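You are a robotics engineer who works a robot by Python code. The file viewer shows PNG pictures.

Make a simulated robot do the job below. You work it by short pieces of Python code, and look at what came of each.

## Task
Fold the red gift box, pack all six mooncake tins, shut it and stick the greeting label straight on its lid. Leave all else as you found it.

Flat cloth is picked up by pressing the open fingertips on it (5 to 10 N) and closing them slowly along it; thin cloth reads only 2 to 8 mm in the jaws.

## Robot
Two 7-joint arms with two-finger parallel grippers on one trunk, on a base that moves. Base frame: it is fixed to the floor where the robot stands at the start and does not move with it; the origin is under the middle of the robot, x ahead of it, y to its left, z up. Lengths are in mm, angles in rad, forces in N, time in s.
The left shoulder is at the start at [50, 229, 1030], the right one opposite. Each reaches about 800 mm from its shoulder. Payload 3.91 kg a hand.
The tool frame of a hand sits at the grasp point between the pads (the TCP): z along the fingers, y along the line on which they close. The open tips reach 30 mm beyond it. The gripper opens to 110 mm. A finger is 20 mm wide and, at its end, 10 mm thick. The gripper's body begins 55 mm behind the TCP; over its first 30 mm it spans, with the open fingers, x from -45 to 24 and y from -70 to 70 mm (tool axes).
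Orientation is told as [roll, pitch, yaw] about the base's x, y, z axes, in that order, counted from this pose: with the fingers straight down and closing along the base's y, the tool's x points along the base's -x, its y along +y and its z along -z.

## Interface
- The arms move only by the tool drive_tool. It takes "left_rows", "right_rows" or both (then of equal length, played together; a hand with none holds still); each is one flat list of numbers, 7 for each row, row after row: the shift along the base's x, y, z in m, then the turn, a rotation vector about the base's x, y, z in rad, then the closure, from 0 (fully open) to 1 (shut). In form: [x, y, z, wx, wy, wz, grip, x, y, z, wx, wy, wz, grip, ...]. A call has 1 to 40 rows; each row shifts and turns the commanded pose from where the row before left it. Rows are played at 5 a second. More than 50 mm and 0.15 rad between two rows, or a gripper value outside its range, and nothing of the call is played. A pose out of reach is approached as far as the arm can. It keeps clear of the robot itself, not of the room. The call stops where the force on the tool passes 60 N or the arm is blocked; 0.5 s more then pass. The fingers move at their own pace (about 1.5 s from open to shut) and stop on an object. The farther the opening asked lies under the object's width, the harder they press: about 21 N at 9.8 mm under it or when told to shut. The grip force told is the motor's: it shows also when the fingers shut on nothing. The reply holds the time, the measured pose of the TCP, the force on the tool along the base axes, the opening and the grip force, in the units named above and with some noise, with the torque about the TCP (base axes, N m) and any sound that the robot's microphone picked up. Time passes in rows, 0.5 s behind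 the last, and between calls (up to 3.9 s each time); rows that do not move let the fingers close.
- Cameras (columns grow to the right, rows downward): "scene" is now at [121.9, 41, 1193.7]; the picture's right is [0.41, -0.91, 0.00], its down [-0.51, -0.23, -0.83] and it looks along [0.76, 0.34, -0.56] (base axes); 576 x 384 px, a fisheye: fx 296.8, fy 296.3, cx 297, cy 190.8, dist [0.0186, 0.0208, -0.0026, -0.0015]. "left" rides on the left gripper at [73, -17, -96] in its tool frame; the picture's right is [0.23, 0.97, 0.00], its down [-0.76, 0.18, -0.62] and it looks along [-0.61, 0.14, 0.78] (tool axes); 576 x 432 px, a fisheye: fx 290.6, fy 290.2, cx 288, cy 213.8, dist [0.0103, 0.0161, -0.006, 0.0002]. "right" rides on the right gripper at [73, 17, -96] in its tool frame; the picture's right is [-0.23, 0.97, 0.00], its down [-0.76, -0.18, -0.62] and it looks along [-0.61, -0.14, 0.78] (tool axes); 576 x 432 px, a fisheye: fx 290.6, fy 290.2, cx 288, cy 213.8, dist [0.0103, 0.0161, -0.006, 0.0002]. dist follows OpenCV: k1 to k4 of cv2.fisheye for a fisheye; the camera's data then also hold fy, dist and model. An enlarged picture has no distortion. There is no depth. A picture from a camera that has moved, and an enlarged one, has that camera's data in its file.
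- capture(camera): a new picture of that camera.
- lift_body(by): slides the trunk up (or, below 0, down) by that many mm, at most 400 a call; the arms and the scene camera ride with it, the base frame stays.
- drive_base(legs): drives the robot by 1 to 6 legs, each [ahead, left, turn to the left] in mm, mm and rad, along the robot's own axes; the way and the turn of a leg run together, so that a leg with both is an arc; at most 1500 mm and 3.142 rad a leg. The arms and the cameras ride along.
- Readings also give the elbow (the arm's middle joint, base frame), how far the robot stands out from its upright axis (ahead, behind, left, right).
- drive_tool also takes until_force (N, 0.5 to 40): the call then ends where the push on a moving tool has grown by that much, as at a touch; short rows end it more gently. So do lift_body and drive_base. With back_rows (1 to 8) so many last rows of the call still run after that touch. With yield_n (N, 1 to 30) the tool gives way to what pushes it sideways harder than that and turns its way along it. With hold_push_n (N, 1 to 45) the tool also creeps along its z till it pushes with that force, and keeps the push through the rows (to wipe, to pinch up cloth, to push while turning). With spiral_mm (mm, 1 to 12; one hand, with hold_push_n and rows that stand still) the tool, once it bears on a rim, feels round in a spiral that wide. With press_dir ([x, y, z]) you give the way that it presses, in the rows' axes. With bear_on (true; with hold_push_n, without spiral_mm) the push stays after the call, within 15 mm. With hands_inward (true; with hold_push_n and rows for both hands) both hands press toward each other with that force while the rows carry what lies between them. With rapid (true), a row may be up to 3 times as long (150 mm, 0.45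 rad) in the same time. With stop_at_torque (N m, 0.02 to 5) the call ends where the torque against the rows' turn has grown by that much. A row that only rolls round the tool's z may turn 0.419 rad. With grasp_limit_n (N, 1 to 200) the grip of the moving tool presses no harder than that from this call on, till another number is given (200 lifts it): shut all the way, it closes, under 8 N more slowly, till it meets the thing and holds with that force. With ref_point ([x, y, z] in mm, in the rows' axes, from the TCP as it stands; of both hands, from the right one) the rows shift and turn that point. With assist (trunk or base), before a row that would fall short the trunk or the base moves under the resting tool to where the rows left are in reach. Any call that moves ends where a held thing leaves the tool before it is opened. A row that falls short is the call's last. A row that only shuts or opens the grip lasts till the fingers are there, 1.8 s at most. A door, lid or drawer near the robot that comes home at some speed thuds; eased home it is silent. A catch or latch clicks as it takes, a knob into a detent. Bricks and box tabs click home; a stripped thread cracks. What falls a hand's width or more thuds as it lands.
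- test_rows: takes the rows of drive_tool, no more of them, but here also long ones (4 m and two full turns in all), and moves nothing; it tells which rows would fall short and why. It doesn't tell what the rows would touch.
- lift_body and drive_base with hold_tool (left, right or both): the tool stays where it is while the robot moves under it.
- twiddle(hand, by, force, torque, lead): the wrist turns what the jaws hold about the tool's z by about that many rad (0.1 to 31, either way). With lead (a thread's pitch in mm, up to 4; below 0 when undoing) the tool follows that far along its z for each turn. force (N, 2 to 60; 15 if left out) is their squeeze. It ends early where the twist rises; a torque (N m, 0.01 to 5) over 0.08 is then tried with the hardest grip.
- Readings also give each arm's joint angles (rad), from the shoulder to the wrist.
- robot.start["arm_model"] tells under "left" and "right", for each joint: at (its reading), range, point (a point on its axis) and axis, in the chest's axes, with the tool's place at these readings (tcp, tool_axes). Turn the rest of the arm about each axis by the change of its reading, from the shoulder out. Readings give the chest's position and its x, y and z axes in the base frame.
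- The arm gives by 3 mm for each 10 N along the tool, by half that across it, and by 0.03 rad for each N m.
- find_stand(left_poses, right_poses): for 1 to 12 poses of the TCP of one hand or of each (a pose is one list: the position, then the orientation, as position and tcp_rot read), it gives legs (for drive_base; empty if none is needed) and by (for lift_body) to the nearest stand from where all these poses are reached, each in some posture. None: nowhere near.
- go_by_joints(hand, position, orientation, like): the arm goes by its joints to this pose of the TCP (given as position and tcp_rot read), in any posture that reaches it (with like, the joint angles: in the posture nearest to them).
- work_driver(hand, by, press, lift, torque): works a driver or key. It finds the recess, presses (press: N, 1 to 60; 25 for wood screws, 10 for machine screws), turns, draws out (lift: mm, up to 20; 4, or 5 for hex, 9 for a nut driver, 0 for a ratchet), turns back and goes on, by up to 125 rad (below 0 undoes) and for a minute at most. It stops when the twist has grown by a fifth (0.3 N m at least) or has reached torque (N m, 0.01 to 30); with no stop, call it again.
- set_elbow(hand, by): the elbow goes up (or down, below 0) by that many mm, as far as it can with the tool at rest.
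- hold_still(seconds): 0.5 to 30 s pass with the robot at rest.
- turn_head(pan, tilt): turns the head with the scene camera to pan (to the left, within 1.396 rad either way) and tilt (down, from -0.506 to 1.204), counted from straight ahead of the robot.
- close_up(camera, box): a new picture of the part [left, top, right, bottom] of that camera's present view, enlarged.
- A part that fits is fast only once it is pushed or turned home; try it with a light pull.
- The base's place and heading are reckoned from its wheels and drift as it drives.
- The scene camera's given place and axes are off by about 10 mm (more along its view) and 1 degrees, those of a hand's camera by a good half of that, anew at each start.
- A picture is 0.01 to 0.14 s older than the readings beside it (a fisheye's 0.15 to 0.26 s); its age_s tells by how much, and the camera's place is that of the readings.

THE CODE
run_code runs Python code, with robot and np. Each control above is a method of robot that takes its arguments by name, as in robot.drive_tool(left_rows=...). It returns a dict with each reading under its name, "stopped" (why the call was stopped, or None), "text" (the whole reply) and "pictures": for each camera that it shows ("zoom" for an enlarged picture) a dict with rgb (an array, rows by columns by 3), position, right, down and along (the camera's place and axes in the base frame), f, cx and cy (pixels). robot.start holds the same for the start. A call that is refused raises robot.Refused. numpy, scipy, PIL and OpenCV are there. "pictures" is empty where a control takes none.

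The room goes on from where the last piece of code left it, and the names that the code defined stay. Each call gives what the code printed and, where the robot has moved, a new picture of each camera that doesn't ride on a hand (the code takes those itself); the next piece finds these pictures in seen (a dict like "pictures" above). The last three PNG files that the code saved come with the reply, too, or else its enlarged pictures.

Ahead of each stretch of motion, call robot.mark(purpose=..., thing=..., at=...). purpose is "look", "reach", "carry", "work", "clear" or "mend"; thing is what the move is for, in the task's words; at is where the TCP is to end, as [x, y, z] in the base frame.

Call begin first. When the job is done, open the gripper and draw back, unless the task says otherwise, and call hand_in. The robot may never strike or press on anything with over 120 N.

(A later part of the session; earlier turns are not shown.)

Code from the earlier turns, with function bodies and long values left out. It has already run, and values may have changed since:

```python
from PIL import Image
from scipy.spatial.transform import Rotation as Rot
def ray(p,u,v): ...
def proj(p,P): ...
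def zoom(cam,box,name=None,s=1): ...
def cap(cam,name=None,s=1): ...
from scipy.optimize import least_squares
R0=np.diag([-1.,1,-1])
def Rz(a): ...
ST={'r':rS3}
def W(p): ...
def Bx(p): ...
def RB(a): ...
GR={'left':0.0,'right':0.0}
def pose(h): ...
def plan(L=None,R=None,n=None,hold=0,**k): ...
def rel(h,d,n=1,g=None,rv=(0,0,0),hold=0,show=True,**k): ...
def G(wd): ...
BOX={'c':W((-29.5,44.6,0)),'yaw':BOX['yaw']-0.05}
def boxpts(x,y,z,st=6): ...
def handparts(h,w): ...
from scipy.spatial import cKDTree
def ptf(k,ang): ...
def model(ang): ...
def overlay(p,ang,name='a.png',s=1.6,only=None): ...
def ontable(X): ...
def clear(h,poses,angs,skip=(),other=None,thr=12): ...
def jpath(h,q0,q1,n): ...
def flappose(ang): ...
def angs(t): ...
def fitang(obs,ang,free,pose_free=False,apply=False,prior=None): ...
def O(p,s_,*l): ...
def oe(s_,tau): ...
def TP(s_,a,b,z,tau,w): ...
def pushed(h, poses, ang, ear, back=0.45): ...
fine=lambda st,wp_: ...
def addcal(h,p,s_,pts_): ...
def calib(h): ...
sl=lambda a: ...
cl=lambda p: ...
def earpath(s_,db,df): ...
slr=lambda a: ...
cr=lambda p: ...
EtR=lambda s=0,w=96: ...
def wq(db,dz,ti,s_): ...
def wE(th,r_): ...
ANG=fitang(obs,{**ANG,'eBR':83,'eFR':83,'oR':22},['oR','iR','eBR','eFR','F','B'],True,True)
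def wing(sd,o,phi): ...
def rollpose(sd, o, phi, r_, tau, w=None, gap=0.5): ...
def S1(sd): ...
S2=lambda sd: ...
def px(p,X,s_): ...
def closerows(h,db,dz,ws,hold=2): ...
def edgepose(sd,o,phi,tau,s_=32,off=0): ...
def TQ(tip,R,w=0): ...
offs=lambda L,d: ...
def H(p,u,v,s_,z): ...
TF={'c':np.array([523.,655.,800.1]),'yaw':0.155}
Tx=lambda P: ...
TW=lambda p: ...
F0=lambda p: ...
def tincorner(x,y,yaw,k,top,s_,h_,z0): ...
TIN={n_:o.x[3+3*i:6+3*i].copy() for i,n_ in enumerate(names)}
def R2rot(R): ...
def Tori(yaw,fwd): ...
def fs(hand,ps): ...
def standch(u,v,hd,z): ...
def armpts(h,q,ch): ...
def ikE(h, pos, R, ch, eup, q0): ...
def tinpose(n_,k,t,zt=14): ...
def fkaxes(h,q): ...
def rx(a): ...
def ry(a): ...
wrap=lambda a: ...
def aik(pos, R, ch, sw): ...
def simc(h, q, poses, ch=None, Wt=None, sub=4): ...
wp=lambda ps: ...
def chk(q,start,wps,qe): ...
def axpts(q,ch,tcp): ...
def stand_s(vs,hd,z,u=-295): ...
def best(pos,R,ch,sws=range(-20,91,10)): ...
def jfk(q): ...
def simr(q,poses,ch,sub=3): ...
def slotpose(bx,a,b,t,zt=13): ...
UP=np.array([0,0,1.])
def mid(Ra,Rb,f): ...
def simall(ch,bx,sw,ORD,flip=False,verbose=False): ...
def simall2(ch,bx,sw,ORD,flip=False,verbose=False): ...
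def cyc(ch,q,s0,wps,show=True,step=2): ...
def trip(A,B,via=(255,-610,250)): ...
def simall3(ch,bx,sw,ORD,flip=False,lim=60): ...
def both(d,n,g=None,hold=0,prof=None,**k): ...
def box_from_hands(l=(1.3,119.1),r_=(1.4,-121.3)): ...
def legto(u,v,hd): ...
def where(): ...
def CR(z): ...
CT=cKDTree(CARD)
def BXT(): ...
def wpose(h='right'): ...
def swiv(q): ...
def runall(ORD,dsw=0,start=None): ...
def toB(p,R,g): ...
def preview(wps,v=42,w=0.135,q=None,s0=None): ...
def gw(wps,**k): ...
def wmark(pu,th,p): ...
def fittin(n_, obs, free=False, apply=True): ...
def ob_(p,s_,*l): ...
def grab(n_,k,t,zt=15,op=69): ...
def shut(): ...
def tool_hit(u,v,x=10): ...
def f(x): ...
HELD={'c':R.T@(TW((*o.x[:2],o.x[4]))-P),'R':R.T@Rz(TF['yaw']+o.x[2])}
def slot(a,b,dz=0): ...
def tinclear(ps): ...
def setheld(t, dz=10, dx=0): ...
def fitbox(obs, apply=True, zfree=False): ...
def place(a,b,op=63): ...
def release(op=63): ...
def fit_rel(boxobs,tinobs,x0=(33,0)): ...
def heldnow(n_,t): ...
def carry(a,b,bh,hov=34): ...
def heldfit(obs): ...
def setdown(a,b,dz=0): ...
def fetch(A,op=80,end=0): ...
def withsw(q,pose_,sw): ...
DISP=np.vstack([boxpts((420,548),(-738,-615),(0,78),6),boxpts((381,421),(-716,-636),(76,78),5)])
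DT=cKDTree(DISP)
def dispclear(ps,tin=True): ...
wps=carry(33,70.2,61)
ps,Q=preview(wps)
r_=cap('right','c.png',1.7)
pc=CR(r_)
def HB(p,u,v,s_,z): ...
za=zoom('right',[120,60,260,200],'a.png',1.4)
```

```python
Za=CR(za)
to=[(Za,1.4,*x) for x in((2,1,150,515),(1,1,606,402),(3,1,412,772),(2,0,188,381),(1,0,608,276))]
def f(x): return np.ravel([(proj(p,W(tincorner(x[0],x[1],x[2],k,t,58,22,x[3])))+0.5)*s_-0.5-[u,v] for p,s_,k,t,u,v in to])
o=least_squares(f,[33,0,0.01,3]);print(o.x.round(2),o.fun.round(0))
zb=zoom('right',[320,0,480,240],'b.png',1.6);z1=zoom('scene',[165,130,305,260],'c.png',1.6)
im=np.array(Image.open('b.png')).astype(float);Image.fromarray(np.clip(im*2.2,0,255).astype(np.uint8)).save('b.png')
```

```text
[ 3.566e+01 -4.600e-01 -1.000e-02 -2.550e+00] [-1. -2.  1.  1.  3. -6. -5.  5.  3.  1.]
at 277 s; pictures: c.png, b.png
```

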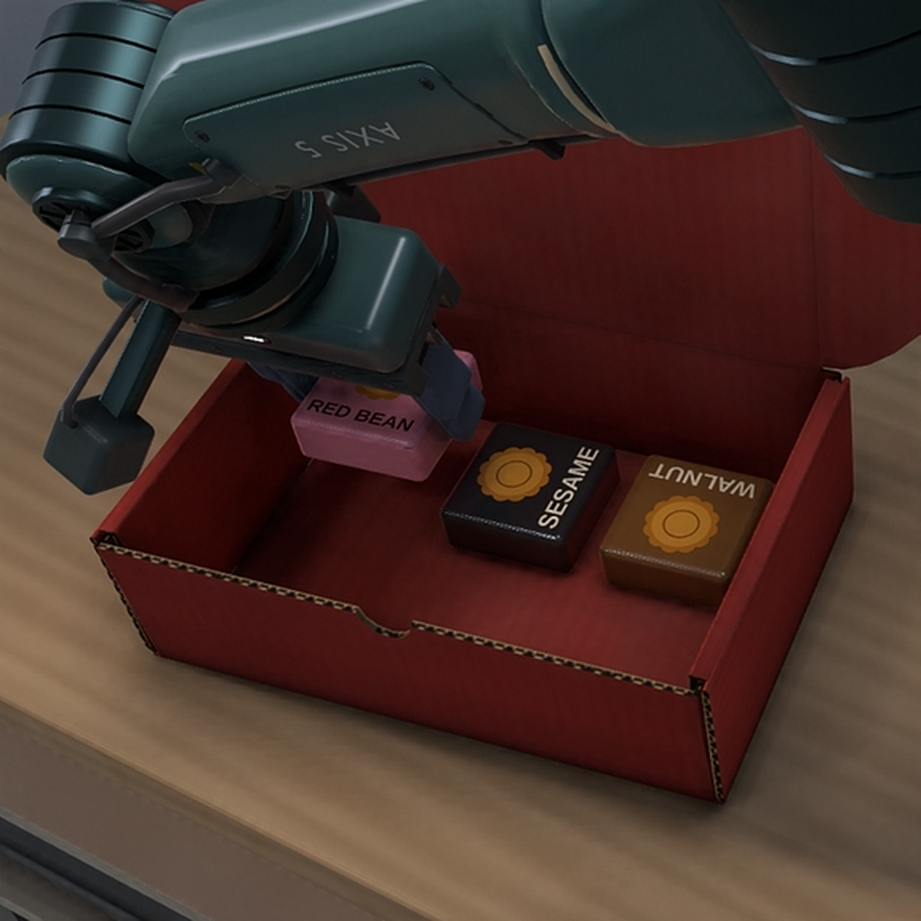

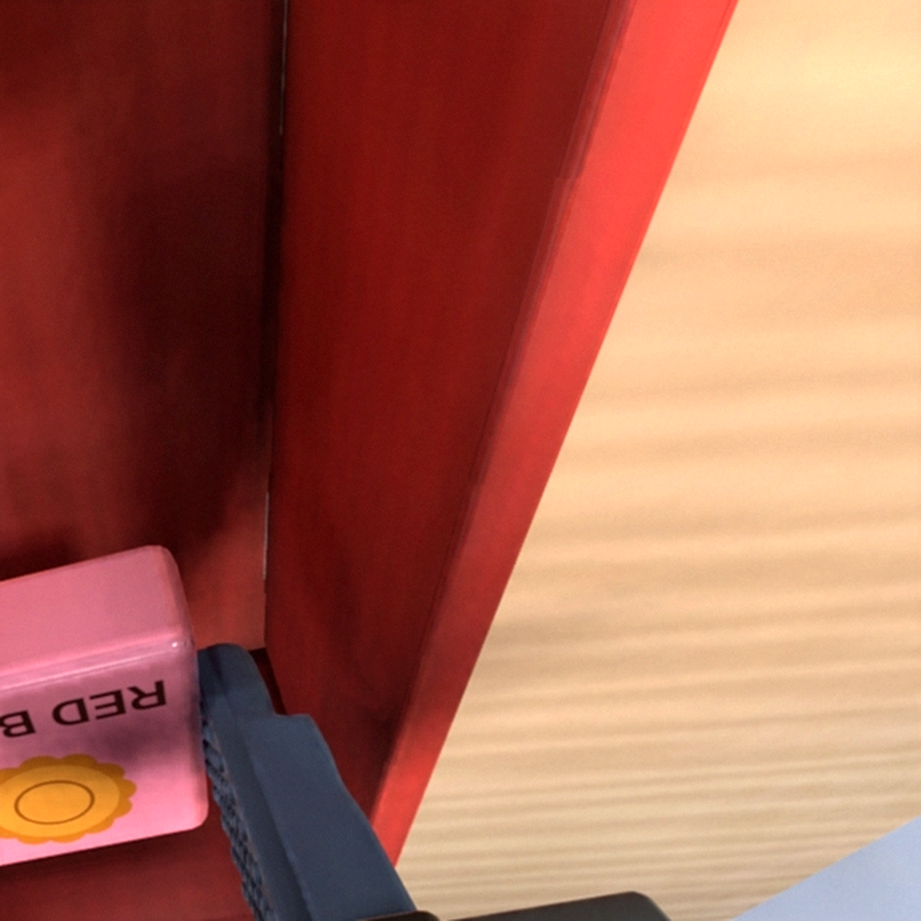

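```python
print(robot.test_rows(**plan(R=[toB(*slot(33,70.6,-5),1)],v=10)[0])['text'])
r,cb=setdown(33,70.6,dz=-3)
if r['stopped'] and cb[2]<7: release(62)
r_=cap('right','c.png',1.5);z1=zoom('scene',[165,130,305,260],'b.png',1.4)
```

```text
every row is in reach
t 279.0 stopped in row 4 (right hand): the force on the tool changed by as much as was asked; the commanded pose now lies on the row's line, as far along as the tool got tipT [ 187.4 -369.7   30.7] tipB [34.8 70.6 30.7] off [ 1.4  0.3 24.8] F [-0.8 -1.  -0.1] w 57.4 q [ 1.29  0.19 -1.9   0.56 -1.82  1.1  -1.55] sw 73 elb [  79. -658.  359.] chest z 1250.3
  > stopped in row 4 (right hand): the force on the tool changed by as much as was asked; the commanded pose now lies on the row's line, as far along as the tool got
tin bottom centre [34.5 70.7 22.6]
at 279 s; pictures: scene, c.png, b.png
```

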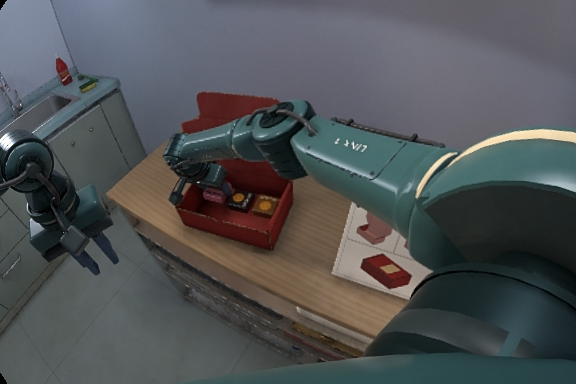

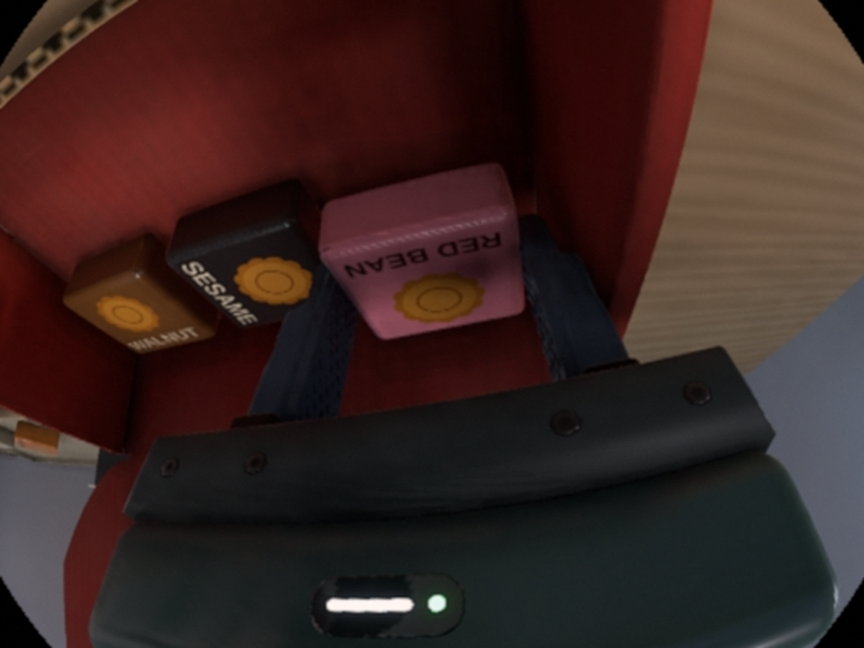

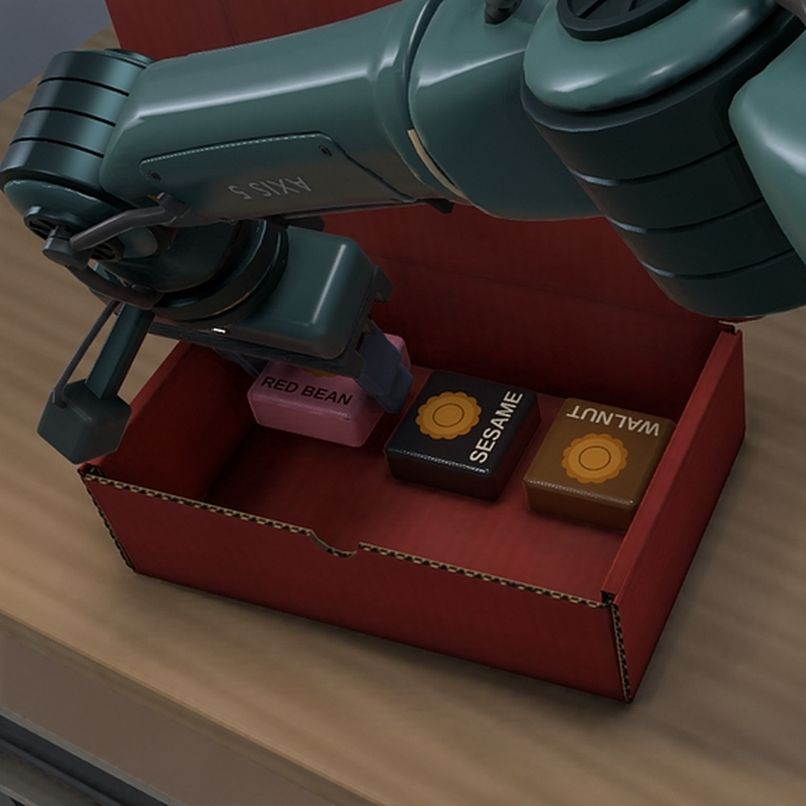

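```python
def bright(name,k=2.0):
    im=np.array(Image.open(name)).astype(float);Image.fromarray(np.clip(im*k,0,255).astype(np.uint8)).save(name)
za=zoom('right',[150,100,270,230],'a.png',1.5);bright('a.png',2.3)
zb=zoom('right',[330,110,460,260],'b.png',1.5);bright('b.png',2)
zs=zoom('scene',[205,170,255,220],'c.png',1.5);bright('c.png',2)
```

```text
at 279 s; pictures: a.png, b.png, c.png
```

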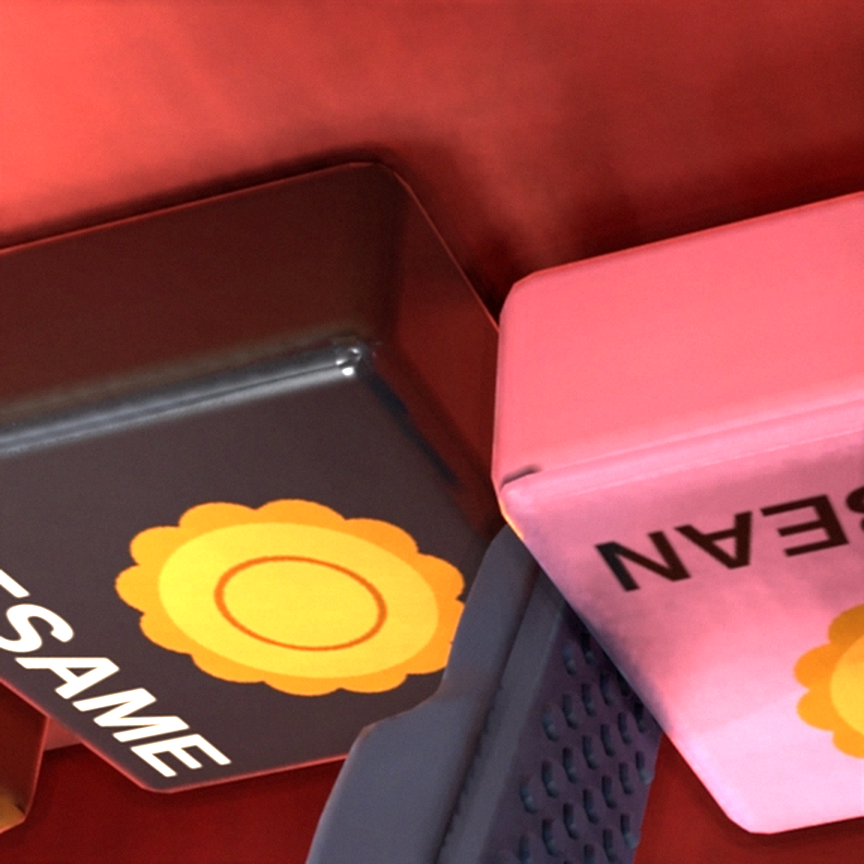

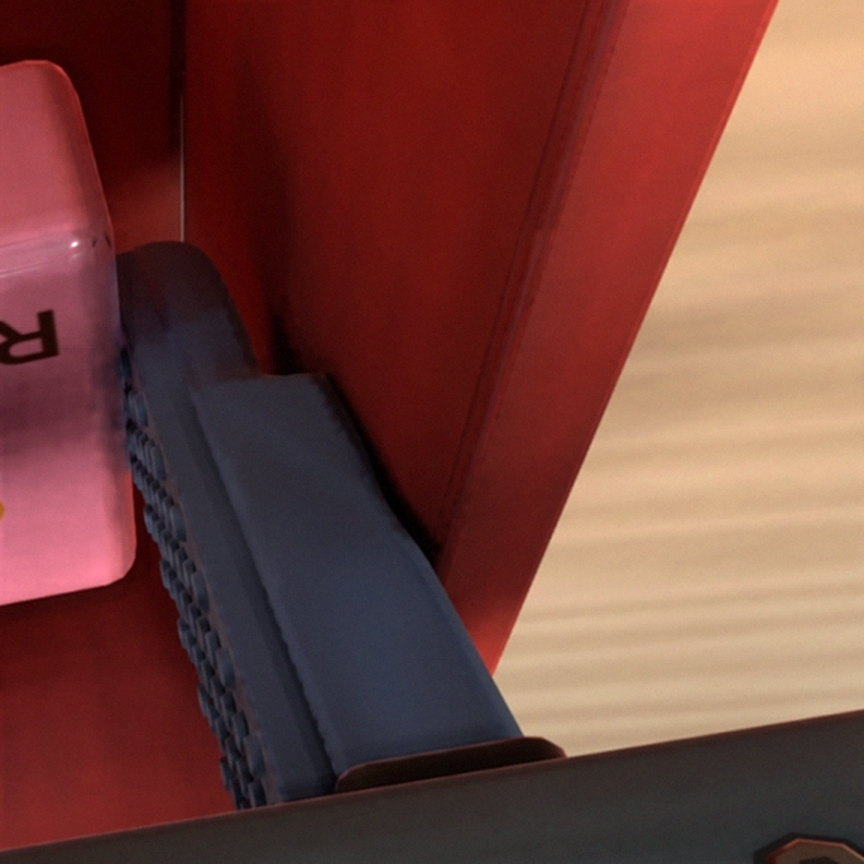

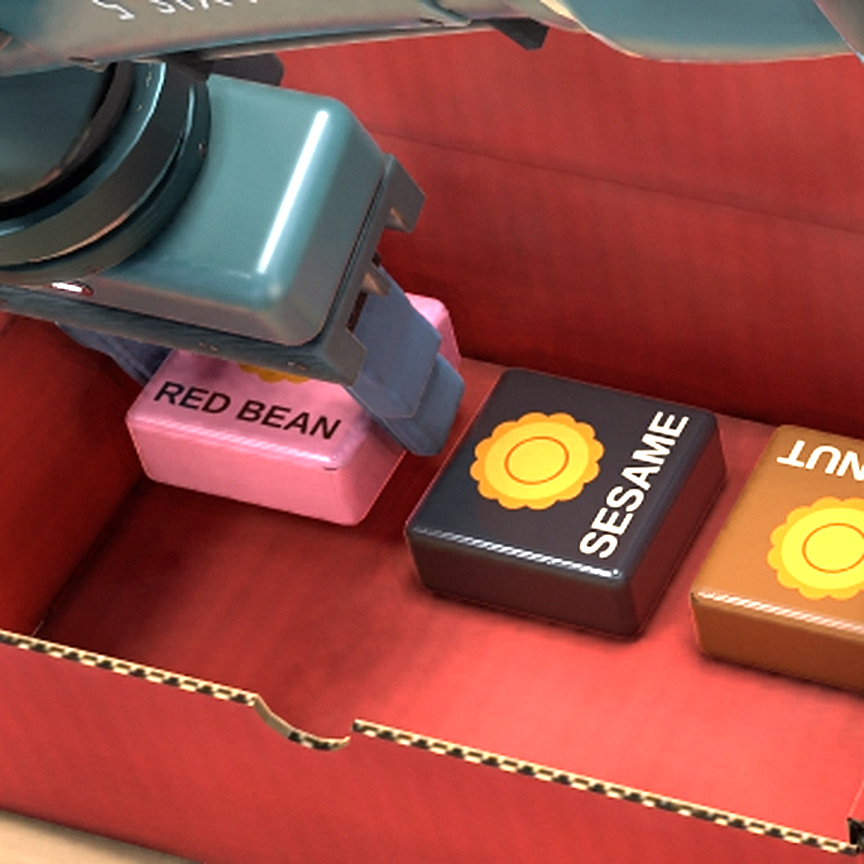

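```python
wps=[(*slot(33.5,68.2,17),1),(*slot(33.5,68.3,6),1),(*slot(33.5,68.3,-5),1)]
r=gw(wps,v=8,until_force=5);P,R=wpose();cb=Bx(P+R@HELD['c']);print(cb.round(1))
if r['stopped'] and cb[2]<7: release(62)
r_=cap('right','c.png',1.5);z1=zoom('scene',[165,130,305,260],'b.png',1.4)
```

```text
t 280.1 stopped in row 3 (right hand): the force on the tool changed by as much as was asked; the commanded pose now lies on the row's line, as far along as the tool got tipT [ 185.9 -371.1   29. ] tipB [33.  69.4 29. ] off [-0.9  0.9 23.2] F [ 0.   0.  -0.2] w 57.4 q [ 1.29  0.2  -1.9   0.56 -1.82  1.11 -1.55] sw 73 elb [  80. -652.  360.] chest z 1250.3
  > stopped in row 3 (right hand): the force on the tool changed by as much as was asked; the commanded pose now lies on the row's line, as far along as the tool got
[32.7 69.5 20.9]
at 280 s; pictures: scene, c.png, b.png
```

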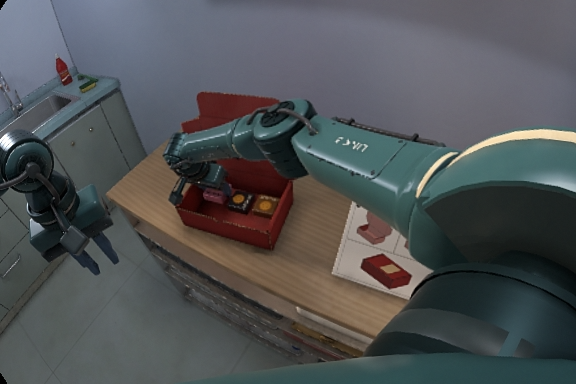

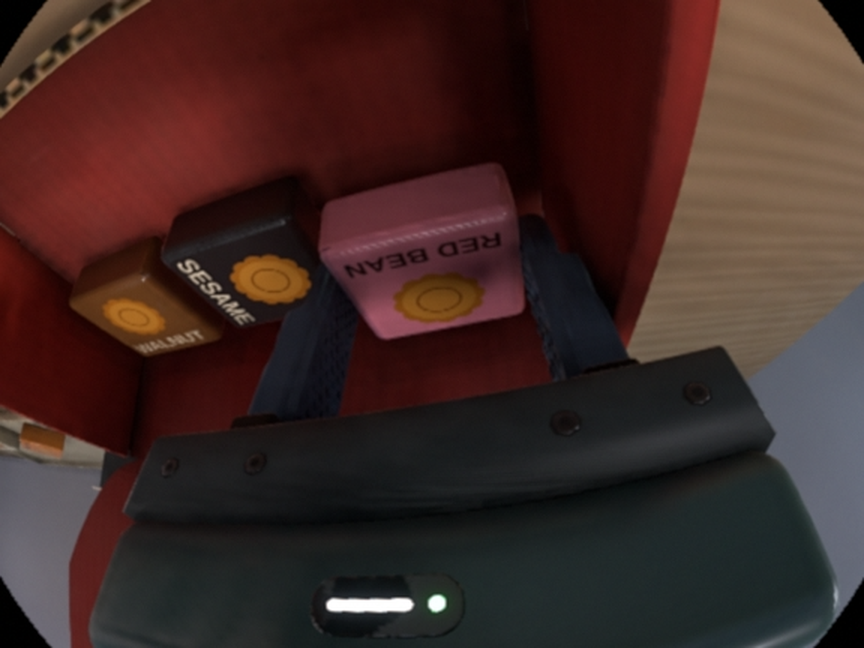

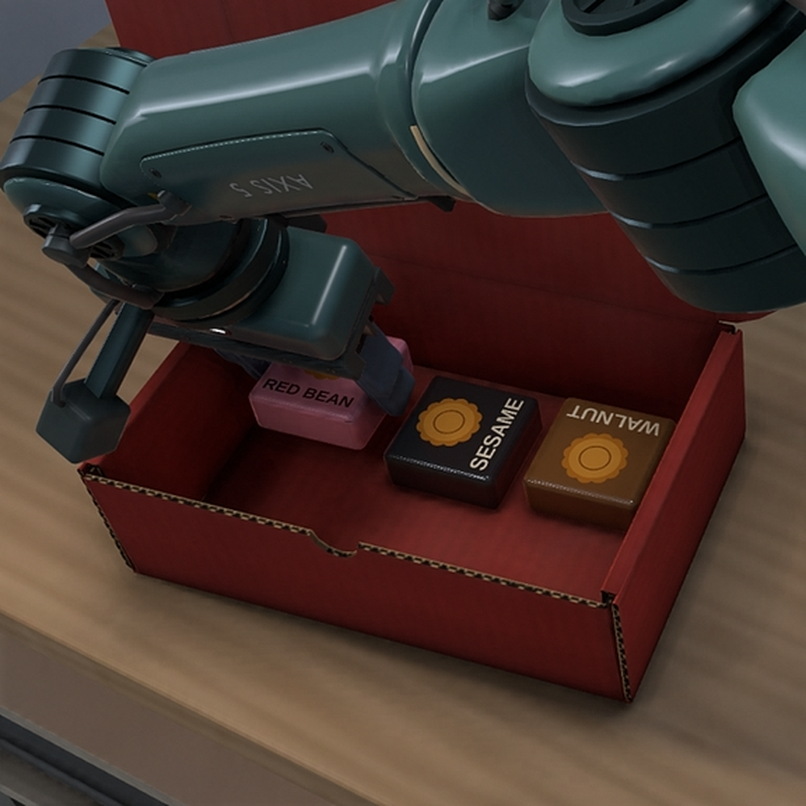

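```python
za=zoom('right',[100,100,260,240],'a.png',1.6);bright('a.png',2.3)
zb=zoom('right',[330,110,460,260],'b.png',1.5);bright('b.png',2)
zs=zoom('scene',[205,170,255,220],'c.png',1.5);bright('c.png',2)
```

```text
at 280 s; pictures: a.png, b.png, c.png
```

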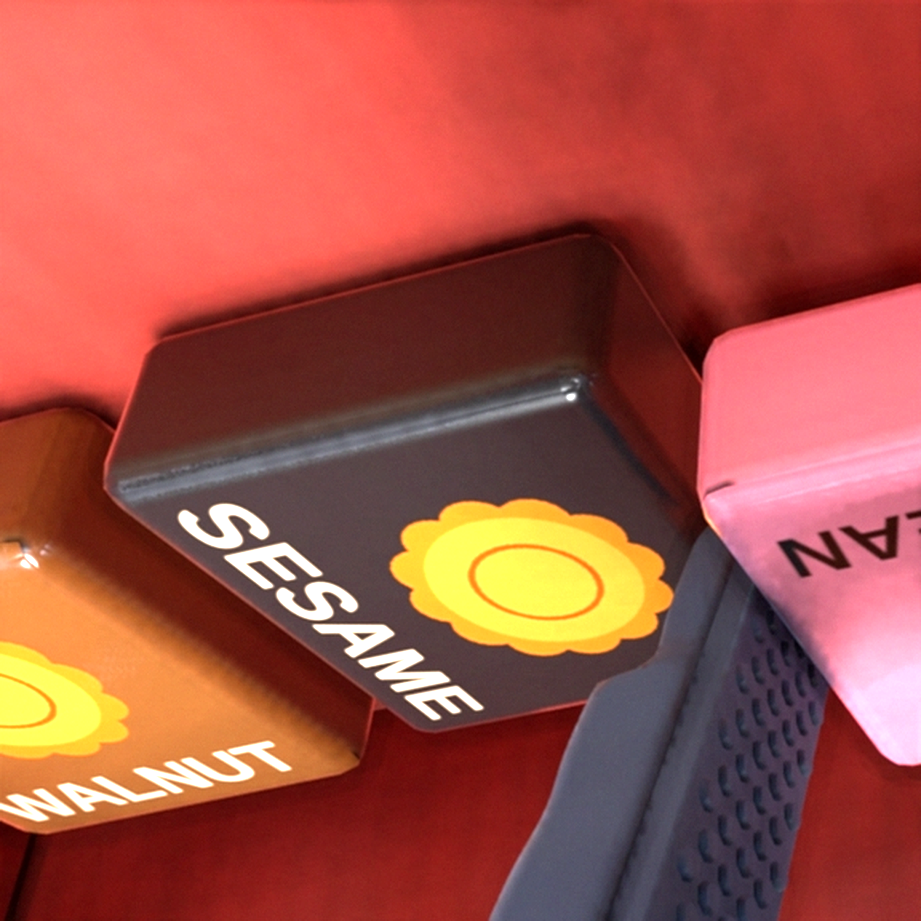

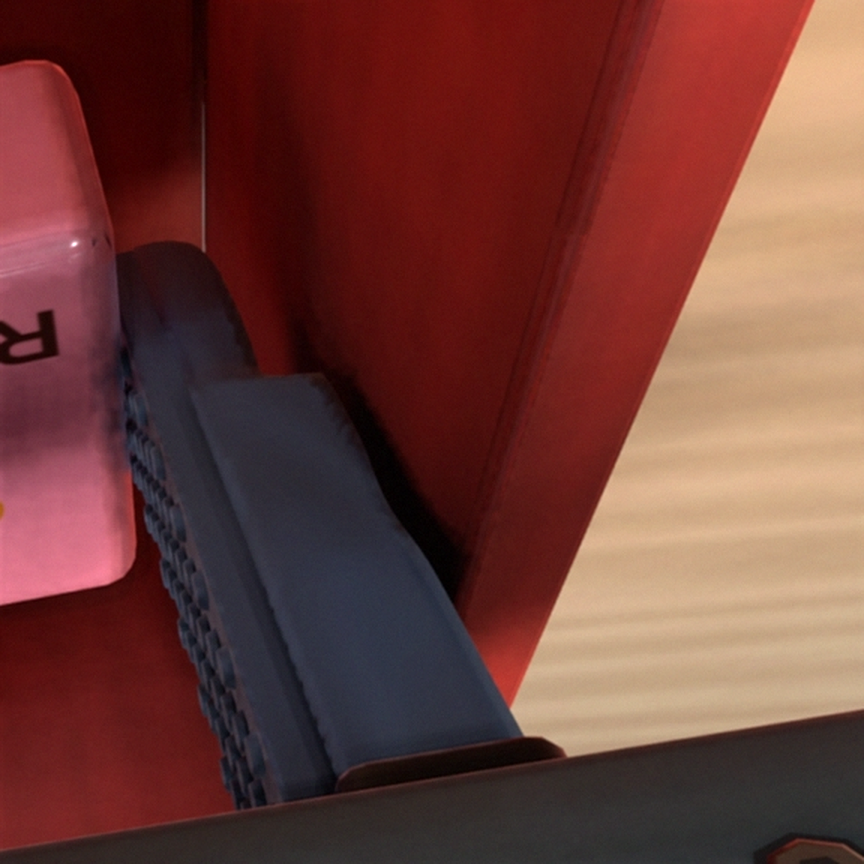

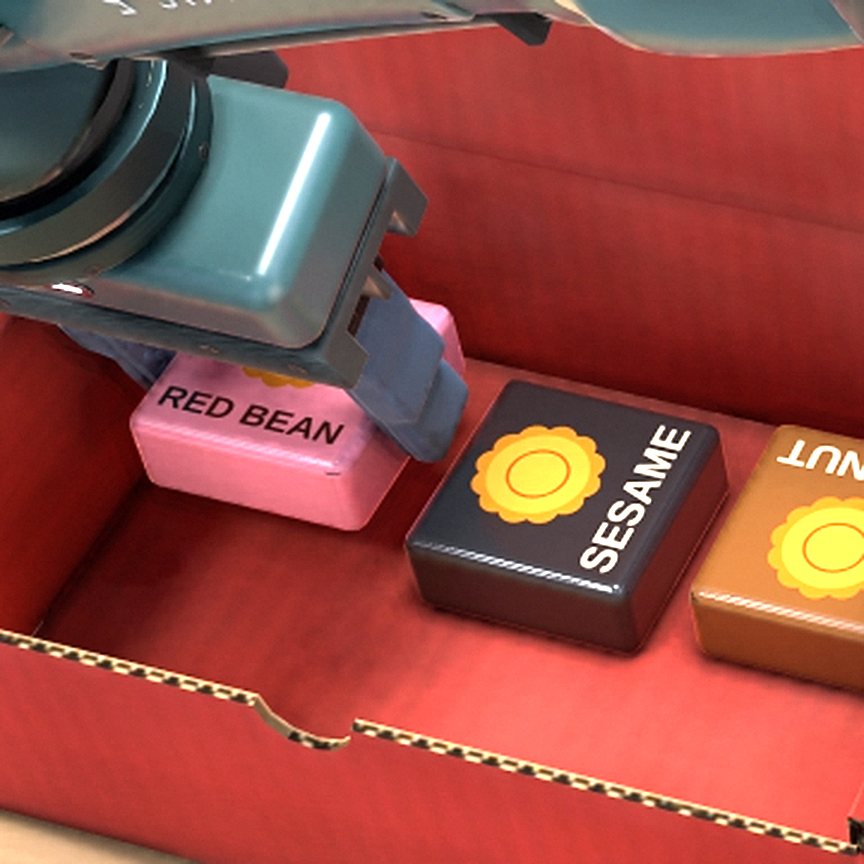

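```python
Za=CR(za)
to=[(Za,1.6,*x) for x in((2,1,100,483),(1,1,592,372),(3,1,428,738),(2,0,149,342),(1,0,606,228))]
def f(x): return np.ravel([(proj(p,W(tincorner(x[0],x[1],x[2],k,t,58,22,x[3])))+0.5)*s_-0.5-[u,v] for p,s_,k,t,u,v in to])
o=least_squares(f,[33,0,0.01,3]);print(o.x.round(2),o.fun.round(0))
P,R=wpose();print(Bx(P+R@[10,-38.7,30]).round(1),Bx(P+R@[-10,-38.7,30]).round(1),np.degrees(Rot.from_matrix(pose('right')[1]@(RB(-22)@R0).T).as_rotvec()).round(1))
for uv in((690,555),(700,535),(660,640),(600,685)):
    d=R.T@ray(Za,(uv[0]+.5)/1.6-.5,(uv[1]+.5)/1.6-.5);o_=R.T@(Za['position']-P);print((o_+d*(10-o_[0])/d[0]).round(1))
Zb=CR(zb)
for uv in((205,255),(250,360),(326,377),(372,480),(420,545),(520,735)):
    d=R.T@ray(Zb,(uv[0]+.5)/1.5-.5,(uv[1]+.5)/1.5-.5);o_=R.T@(Zb['position']-P);print((o_+d*(10-o_[0])/d[0]).round(1))
for uv in((205,120),(205,240)): print('foot',HB(Zb,*uv,1.5,o.x[3]).round(1))
for uv in((620,0),(470,570)): print('top',HB(Zb,*uv,1.5,o.x[3]+71).round(1))
```

```text
[ 2.972e+01 -2.770e+00 -1.000e-02  1.140e+00] [-0.  7.  1.  0. -1. -8. -1.  1.  2. -2.]
[23.4 30.8 25.2] [42.  30.7 32.6] [ 0.2  0.4 -0.5]
[ 10.  -41.   20.8]
[ 10.  -40.7  24.8]
[ 10.  -40.8   4.8]
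[ 10.  -45.8  -1. ]
[10.  37.6 23.8]
[10.  37.2  3.8]
[10.  42.3 -1.1]
[ 10.   41.6 -15.9]
[ 10.   42.4 -24.2]
[ 10.   42.2 -43. ]
foot [ 34.5 114.    1.1]
foot [ 54.6 114.1   1.1]
top [-37.8 116.4  72.1]
top [ 16.9 118.5  72.1]
at 280 s; pictures: none, as the robot has not moved
```

```python
r=rel('right',(0,0.8,-24),n=4,until_force=6,show=False);P,R=wpose();cb=Bx(P+R@HELD['c']);print(r['stopped'],cb.round(1),r['right_wrist_force'])
if r['stopped'] and cb[2]<7: release(62)
r_=cap('right','c.png',1.5);z1=zoom('scene',[165,130,305,260],'b.png',1.4)
```

```text
stopped in row 4 (right hand): the force on the tool changed by as much as was asked; the commanded pose now lies on the row's line, as far along as the tool got [30.7 69.4  3. ] [0.3, 0.2, 0.2]
w 62.3 F [-0.1, -0.3, 0.4] []
at 283 s; pictures: scene, c.png, b.png
```

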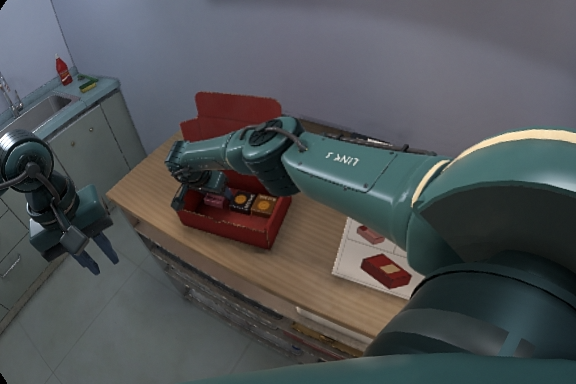

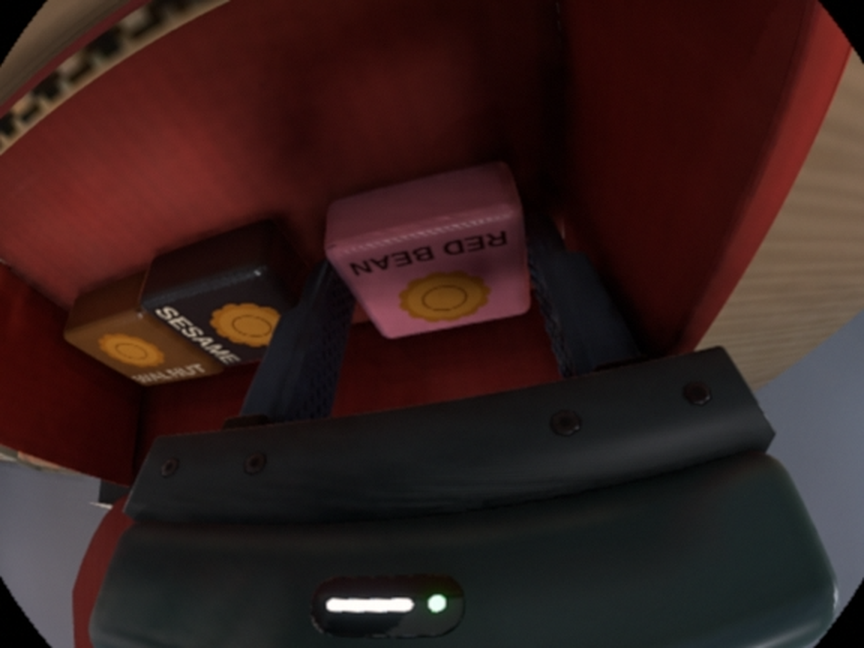

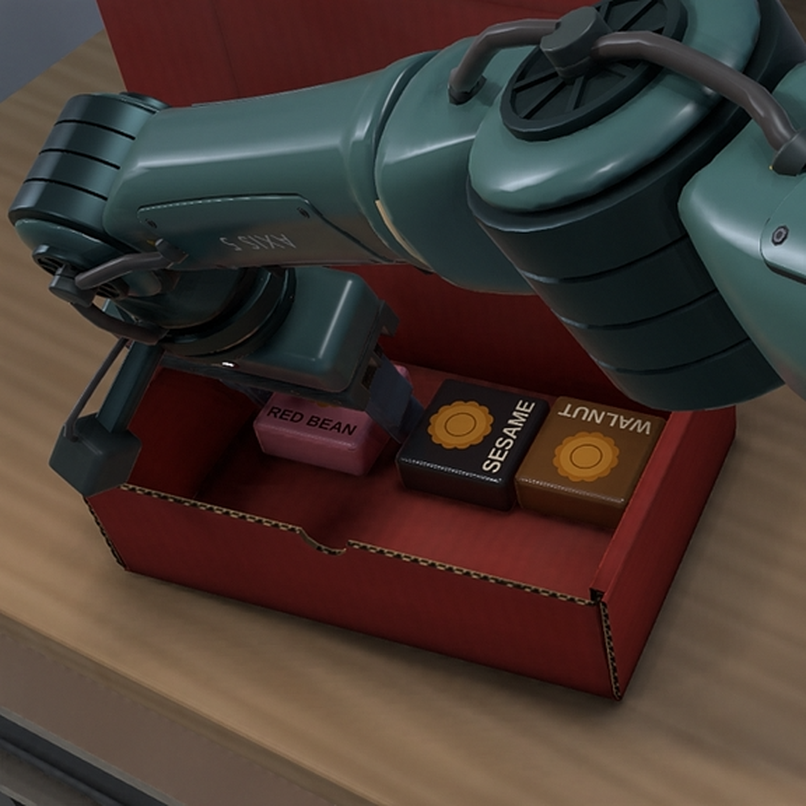

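```python
TIN['orange'][2]=np.radians(38.6);TIN['orange'][:2]=[428,-876]
def fetch(A,op=80,end=0):
    P,R=wpose();a,b=Tx(A[0]),Tx(P);g=G(op);sb=np.sign(Bx(P)[1])*(abs(Bx(P)[1])>30);Rb=Rz(BOX['yaw'])
    return [(P+UP*20,R,GR['right']),(P+UP*45-Rb@[1,5*sb,0],R,GR['right']),(P+UP*92-Rb@[10*(Bx(P)[0]>0),4*sb+8*(sb>0),0],R,GR['right']),(TW((min(b[0]+(-15 if Bx(P)[0]>0 else 20),170),0.25*b[1]+0.75*-590,235)),R,g),(TW((266,-630,282)),mid(R,A[1],.2),g),(TW((400,-668,240)),mid(R,A[1],.6),g),(TW((0.6*a[0]+0.4*465,0.55*a[1]+0.45*-740,165)),mid(R,A[1],.92),g),(A[0]+UP*60,A[1],g)]+([(A[0]+UP*end,A[1],g)] if end<60 else [])
for t in (8,14):
    A=tinpose('orange',-1,t,13.5)[:2];wps=fetch(A);ps,Q=preview(wps);dispclear(ps,False)
    setheld(t,9,0);preview([(*slot(-33,64,-3),1)],q=np.array(ST['r']['right_joint angles']))
clear('right',[toB(*x) for x in ps[3:]],ANG,thr=25)
```

```text
rows 23 arm-card 89@22 hand-card 35 err 1 margin 0.30(j3) dq 0.24 sw 48 [ 1.43  1.47 -2.26  1.17 -1.37  0.83 -1.39] elbow [ 230. -988.  431.]
hand-dispenser 51@22 hand-card 35@10
rows 3 arm-card 188@2 hand-card 267 err 0 margin 0.51(j4) dq 0.13 sw 79 [ 1.25  0.24 -1.8   0.67 -1.69  1.14 -1.59] elbow [  90. -665.  351.]
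rows 23 arm-card 83@22 hand-card 35 err 1 margin 0.30(j3) dq 0.24 sw 49 [ 1.44  1.45 -2.26  1.23 -1.56  0.87 -1.21] elbow [ 231. -983.  431.]
hand-dispenser 38@22 hand-card 35@10
rows 3 arm-card 190@2 hand-card 267 err 0 margin 0.54(j4) dq 0.16 sw 76 [ 1.27  0.23 -1.87  0.75 -1.78  1.12 -1.45] elbow [  90. -663.  355.]
   ('f+', 'tuck') rows 6 - 6 min (6, 24.8)
   ('f+', 'table') rows 19 - 19 min (19, 11.1)
   ('f-', 'table') rows 19 - 19 min (19, 11.1)
at 283 s; pictures: none, as the robot has not moved
```

```python
BOX['c']=W((0,3.5,0))
A=tinpose('orange',-1,8,13.5)[:2];wps=fetch(A)
wmark('reach','egg yolk mooncake tin',A[0])
r=gw(wps,v=42,w=0.135,hold=1)
r_=cap('right','c.png',1.7);z1=zoom('scene',[165,130,305,260],'b.png',1.5)
```

```text
t 287.5 None tipT [ 430.8 -876.5   13. ] tipB [ 199.7 -470.4   13. ] off [ 2.9 -0.1 -0.5] F [ 1.   0.7 -0.4] w 80.2 q [ 1.28  1.47 -2.09  1.16 -1.39  0.85 -1.39] sw 49 elb [ 230. -989.  426.] chest z 1251.3
at 288 s; pictures: scene, c.png, b.png
```

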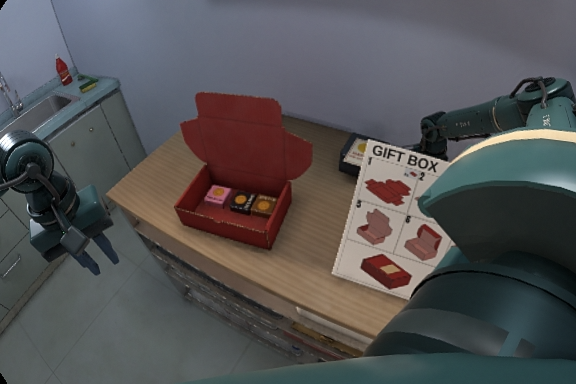

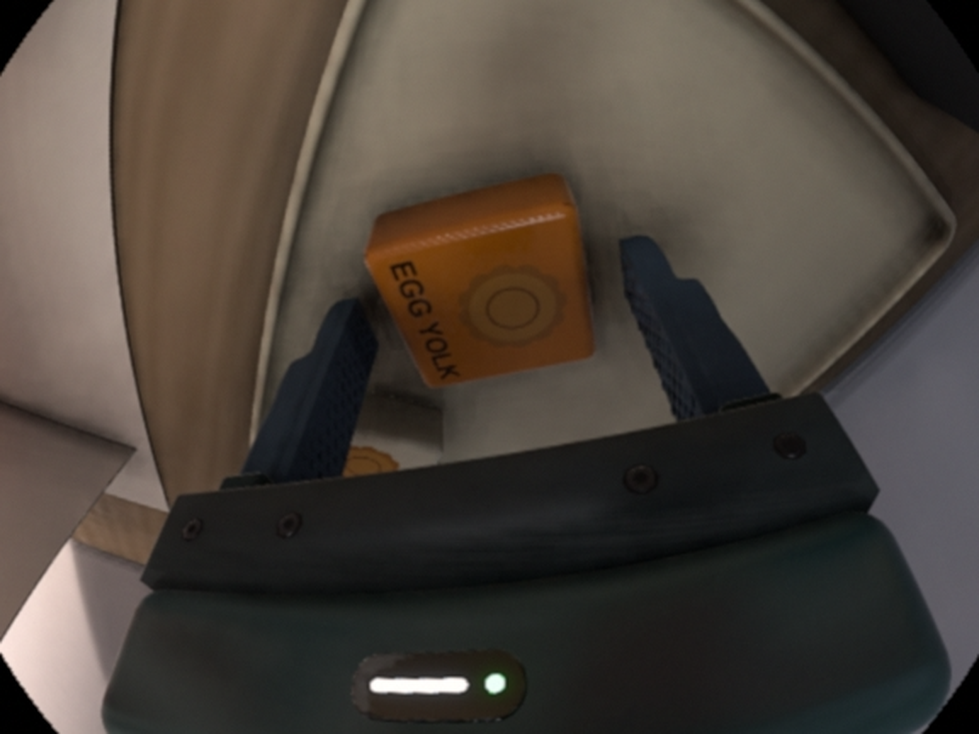

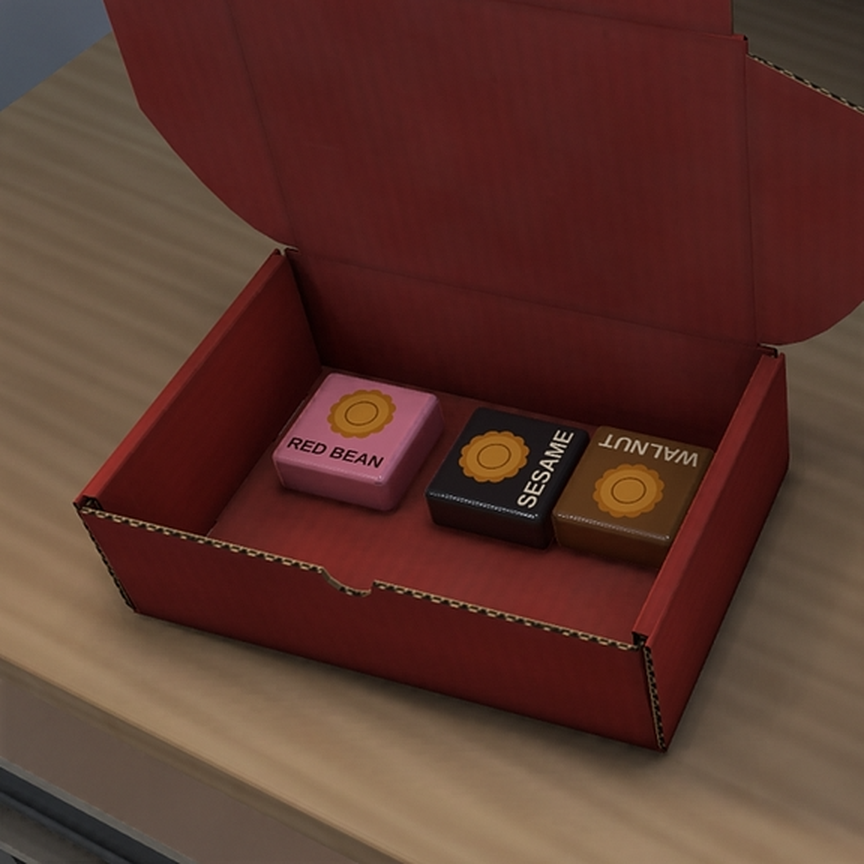

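```python
ob=O(z1,1.5,('oL',-80.5,198,-1.4,74,502),('oL',-80.5,124.5,-1.4,134,612),('oR',-80.5,-198,-1.4,653,648),('oR',-80.5,-124.5,-1.4,667,749),('oR',80.5,-198,-1.4,785,354),('oR',80.5,-124.5,-1.4,789,465),('oL',80.5,198,-1.4,277,249),('lid',308,-113,1.4,745,37))
A_=fitang(ob,ANG,['lid'],pose_free=True)
fittin('orange',ob_(r_,1.7,(1,1,363,257),(2,1,432,391),(3,1,597,354),(0,1,578,205),(1,0,376,216),(0,0,562,171)) if False else ob_(r_,1.7,(1,1,363,257),(2,1,432,391),(3,1,597,354),(0,1,578,205),(1,0,376,216),(0,0,562,171)))
r=shut();heldnow('orange',8)
```

```text
{'lid': -2.2, 'da': 2.2, 'db': -2.2, 'mrad': -5.9} [-1. -1. -4. -2.  0. -3.  3.  3.  1. -1.  3.  1. -3. -1.  1.  1.]
orange [ 428.3 -874.1] 39.2 [] res [-3.  1. -1.  2.  4.  5.  2. -0. -4.  0.  3. -3.]
w 57.7 F [0.4, -0.5, 0.9] gF 20.1 None
held [-3.3 -0.7 -9. ]
at 289 s; pictures: scene
```

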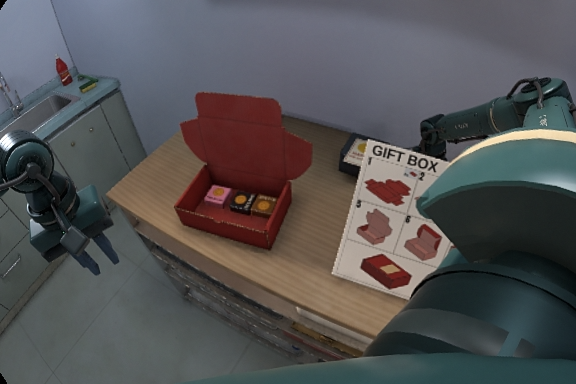

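```python
BOX['c']=W((1,2,0));BOX['yaw']-=0.003
def carry(a,b,bh,hov=34):
    A=wpose();B=slot(a,b);Bh=slot(a,bh,hov);a_,b_=Tx(A[0]),Tx(Bh[0]);R=B[1]
    return [(A[0]+UP*55,A[1],1),(TW((0.55*a_[0]+0.45*475,0.5*a_[1]+0.5*-730,172)),mid(A[1],R,.1),1),(TW((400,-660,248)),mid(A[1],R,.45),1),(TW((262,-626,285)),mid(A[1],R,.8),1),(TW((150,0.3*b_[1]+0.7*-590,235)),R,1),(slot(a+4,bh-3*np.sign(bh),105)[0],R,1),(Bh[0],R,1)]
wps=carry(-35,64,62);ps,Q=preview(wps);clear('right',[toB(p[0],p[1],G(58)) for p in ps],ANG,thr=20);tinclear(ps);dispclear(ps)
```

```text
rows 22 arm-card 98@0 hand-card 39 err 1 margin 0.41(j6) dq 0.23 sw 80 [ 1.32  0.28 -1.78  0.76 -1.69  1.2  -1.56] elbow [ 103. -668.  371.]
   ('f+', 'eFL') rows 20 - 21 min (21, 15.1)
   ('f+', 'sL') rows 20 - 21 min (21, 11.1)
   ('f+', 'iL') rows 20 - 21 min (21, 11.1)
   ('f+', 'oL') rows 21 - 21 min (21, 18.1)
tin-box 17@21
hand-dispenser 58@3 hand-card 39@11
at 289 s; pictures: none, as the robot has not moved
```

```python
wmark('carry','egg yolk mooncake tin',slot(-35,64)[0])
r=gw(wps,v=42,w=0.135)
r,cb=setdown(-35,64,dz=-2)
if r['stopped'] and cb[2]<7: release(64)
r_=cap('right','c.png',1.7);z1=zoom('scene',[165,130,305,260],'b.png',1.4)
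```

```text
t 293.6 None tipT [ 122.7 -381.5   45.5] tipB [-32.2  63.   45.5] off [-0.7  0.9 -0.3] F [-0.3  0.3 -1.3] w 57.7 q [ 1.33  0.28 -1.8   0.77 -1.67  1.2  -1.56] sw 79 elb [ 102. -668.  372.] chest z 1248.1
t 295.9 stopped in row 5 (right hand): the force on the tool changed by as much as was asked; the commanded pose now lies on the row's line, as far along as the tool got tipT [ 120.8 -378.4   11.6] tipB [-33.6  66.4  11.6] off [-2.5  1.8  3.8] F [-0.5 -0.5  0.6] w 57.7 q [ 1.26  0.2  -1.8   0.61 -1.66  1.14 -1.62] sw 79 elb [  82. -658.  347.] chest z 1248.1
  > stopped in row 5 (right hand): the force on the tool changed by as much as was asked; the commanded pose now lies on the row's line, as far along as the tool got
tin bottom centre [-36.9  66.4   2.6]
w 64.4 F [0.5, -0.1, 1.0] []
at 296 s; pictures: scene, c.png, b.png
```

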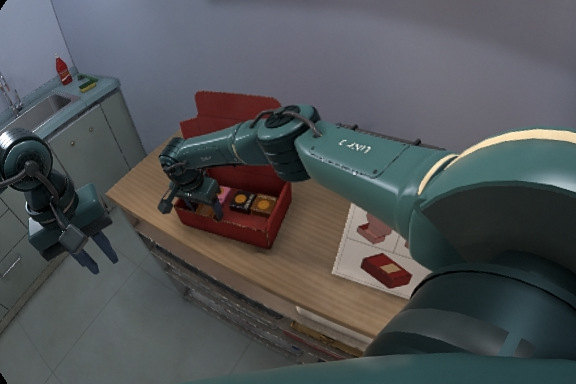

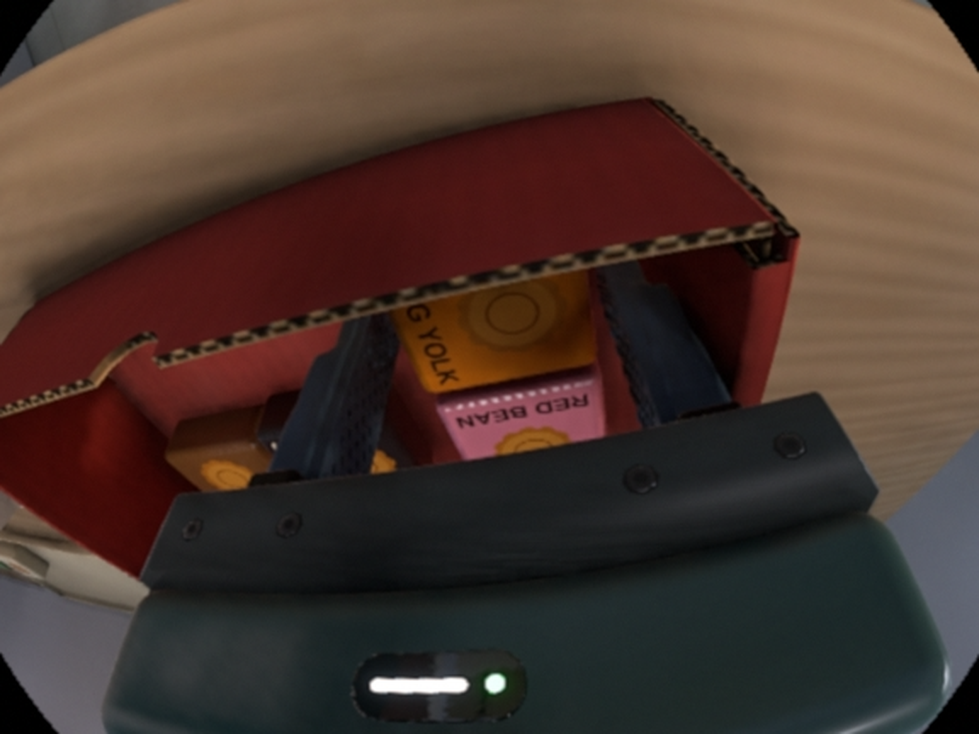

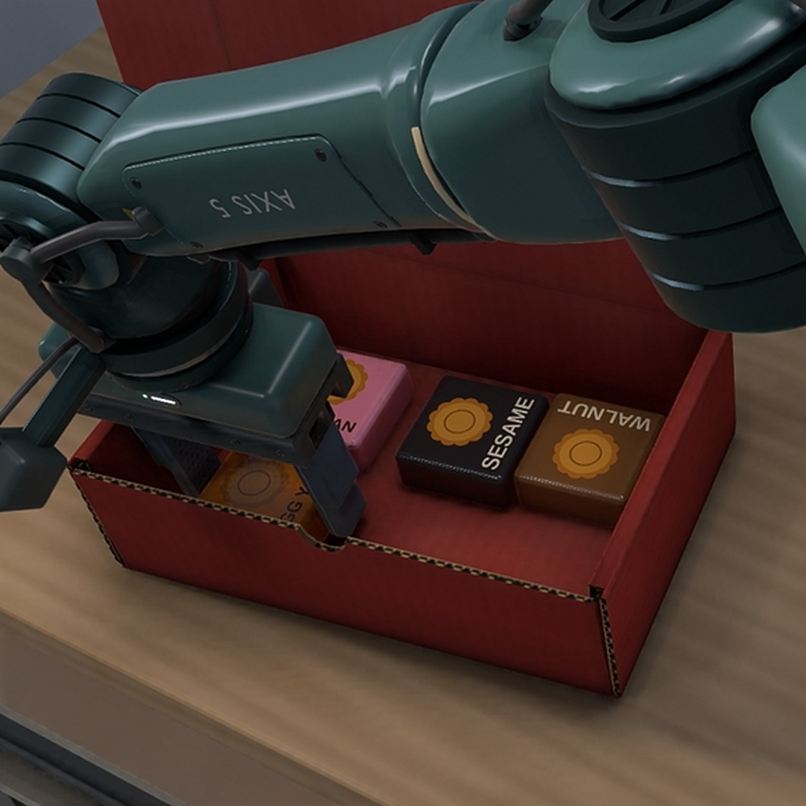

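```python
TIN['beige'][:2]=[414,-977]
for n_ in('beige','green'):
    A=tinpose(n_,-1,0,14)[:2];wps=fetch(A,op=75);ps,Q=preview(wps);dispclear(ps,False)
clear('right',[toB(*x) for x in ps[3:]],ANG,thr=22)
```

```text
rows 27 arm-card 81@26 hand-card 34 err 2 margin 0.14(j3) dq 0.22 sw 46 [ 1.58  1.71 -2.42  1.15 -1.14  0.82 -1.18] elbow [  203. -1057.   433.]
hand-dispenser 91@19 hand-card 34@11
rows 28 arm-card 62@27 hand-card 35 err 2 margin 0.06(j3) dq 0.23 sw 55 [ 1.81  1.9  -2.51  1.07 -1.26  0.92 -1.31] elbow [  172. -1101.   411.]
hand-dispenser 97@19 hand-card 35@10
   ('f+', 'table') rows 24 - 24 min (24, 14.0)
   ('f-', 'table') rows 24 - 24 min (24, 14.0)
at 296 s; pictures: none, as the robot has not moved
```

```python
A=tinpose('beige',-1,0,14)[:2];wps=fetch(A,op=75)
wmark('reach','lotus mooncake tin',A[0])
r=gw(wps,v=42,w=0.135,hold=1)
r_=cap('right','c.png',1.7);z1=zoom('scene',[165,130,305,260],'b.png',1.5)
```

```text
t 302.3 None tipT [ 414.7 -978.5   14.3] tipB [ 169.3 -570.3   14.3] off [ 0.9 -1.5  0.3] F [ 0.8  0.3 -0.5] w 75.5 q [ 1.52  1.7  -2.38  1.15 -1.12  0.81 -1.19] sw 45 elb [  207. -1057.   432.] chest z 1247.7
at 302 s; pictures: scene, c.png, b.png
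```

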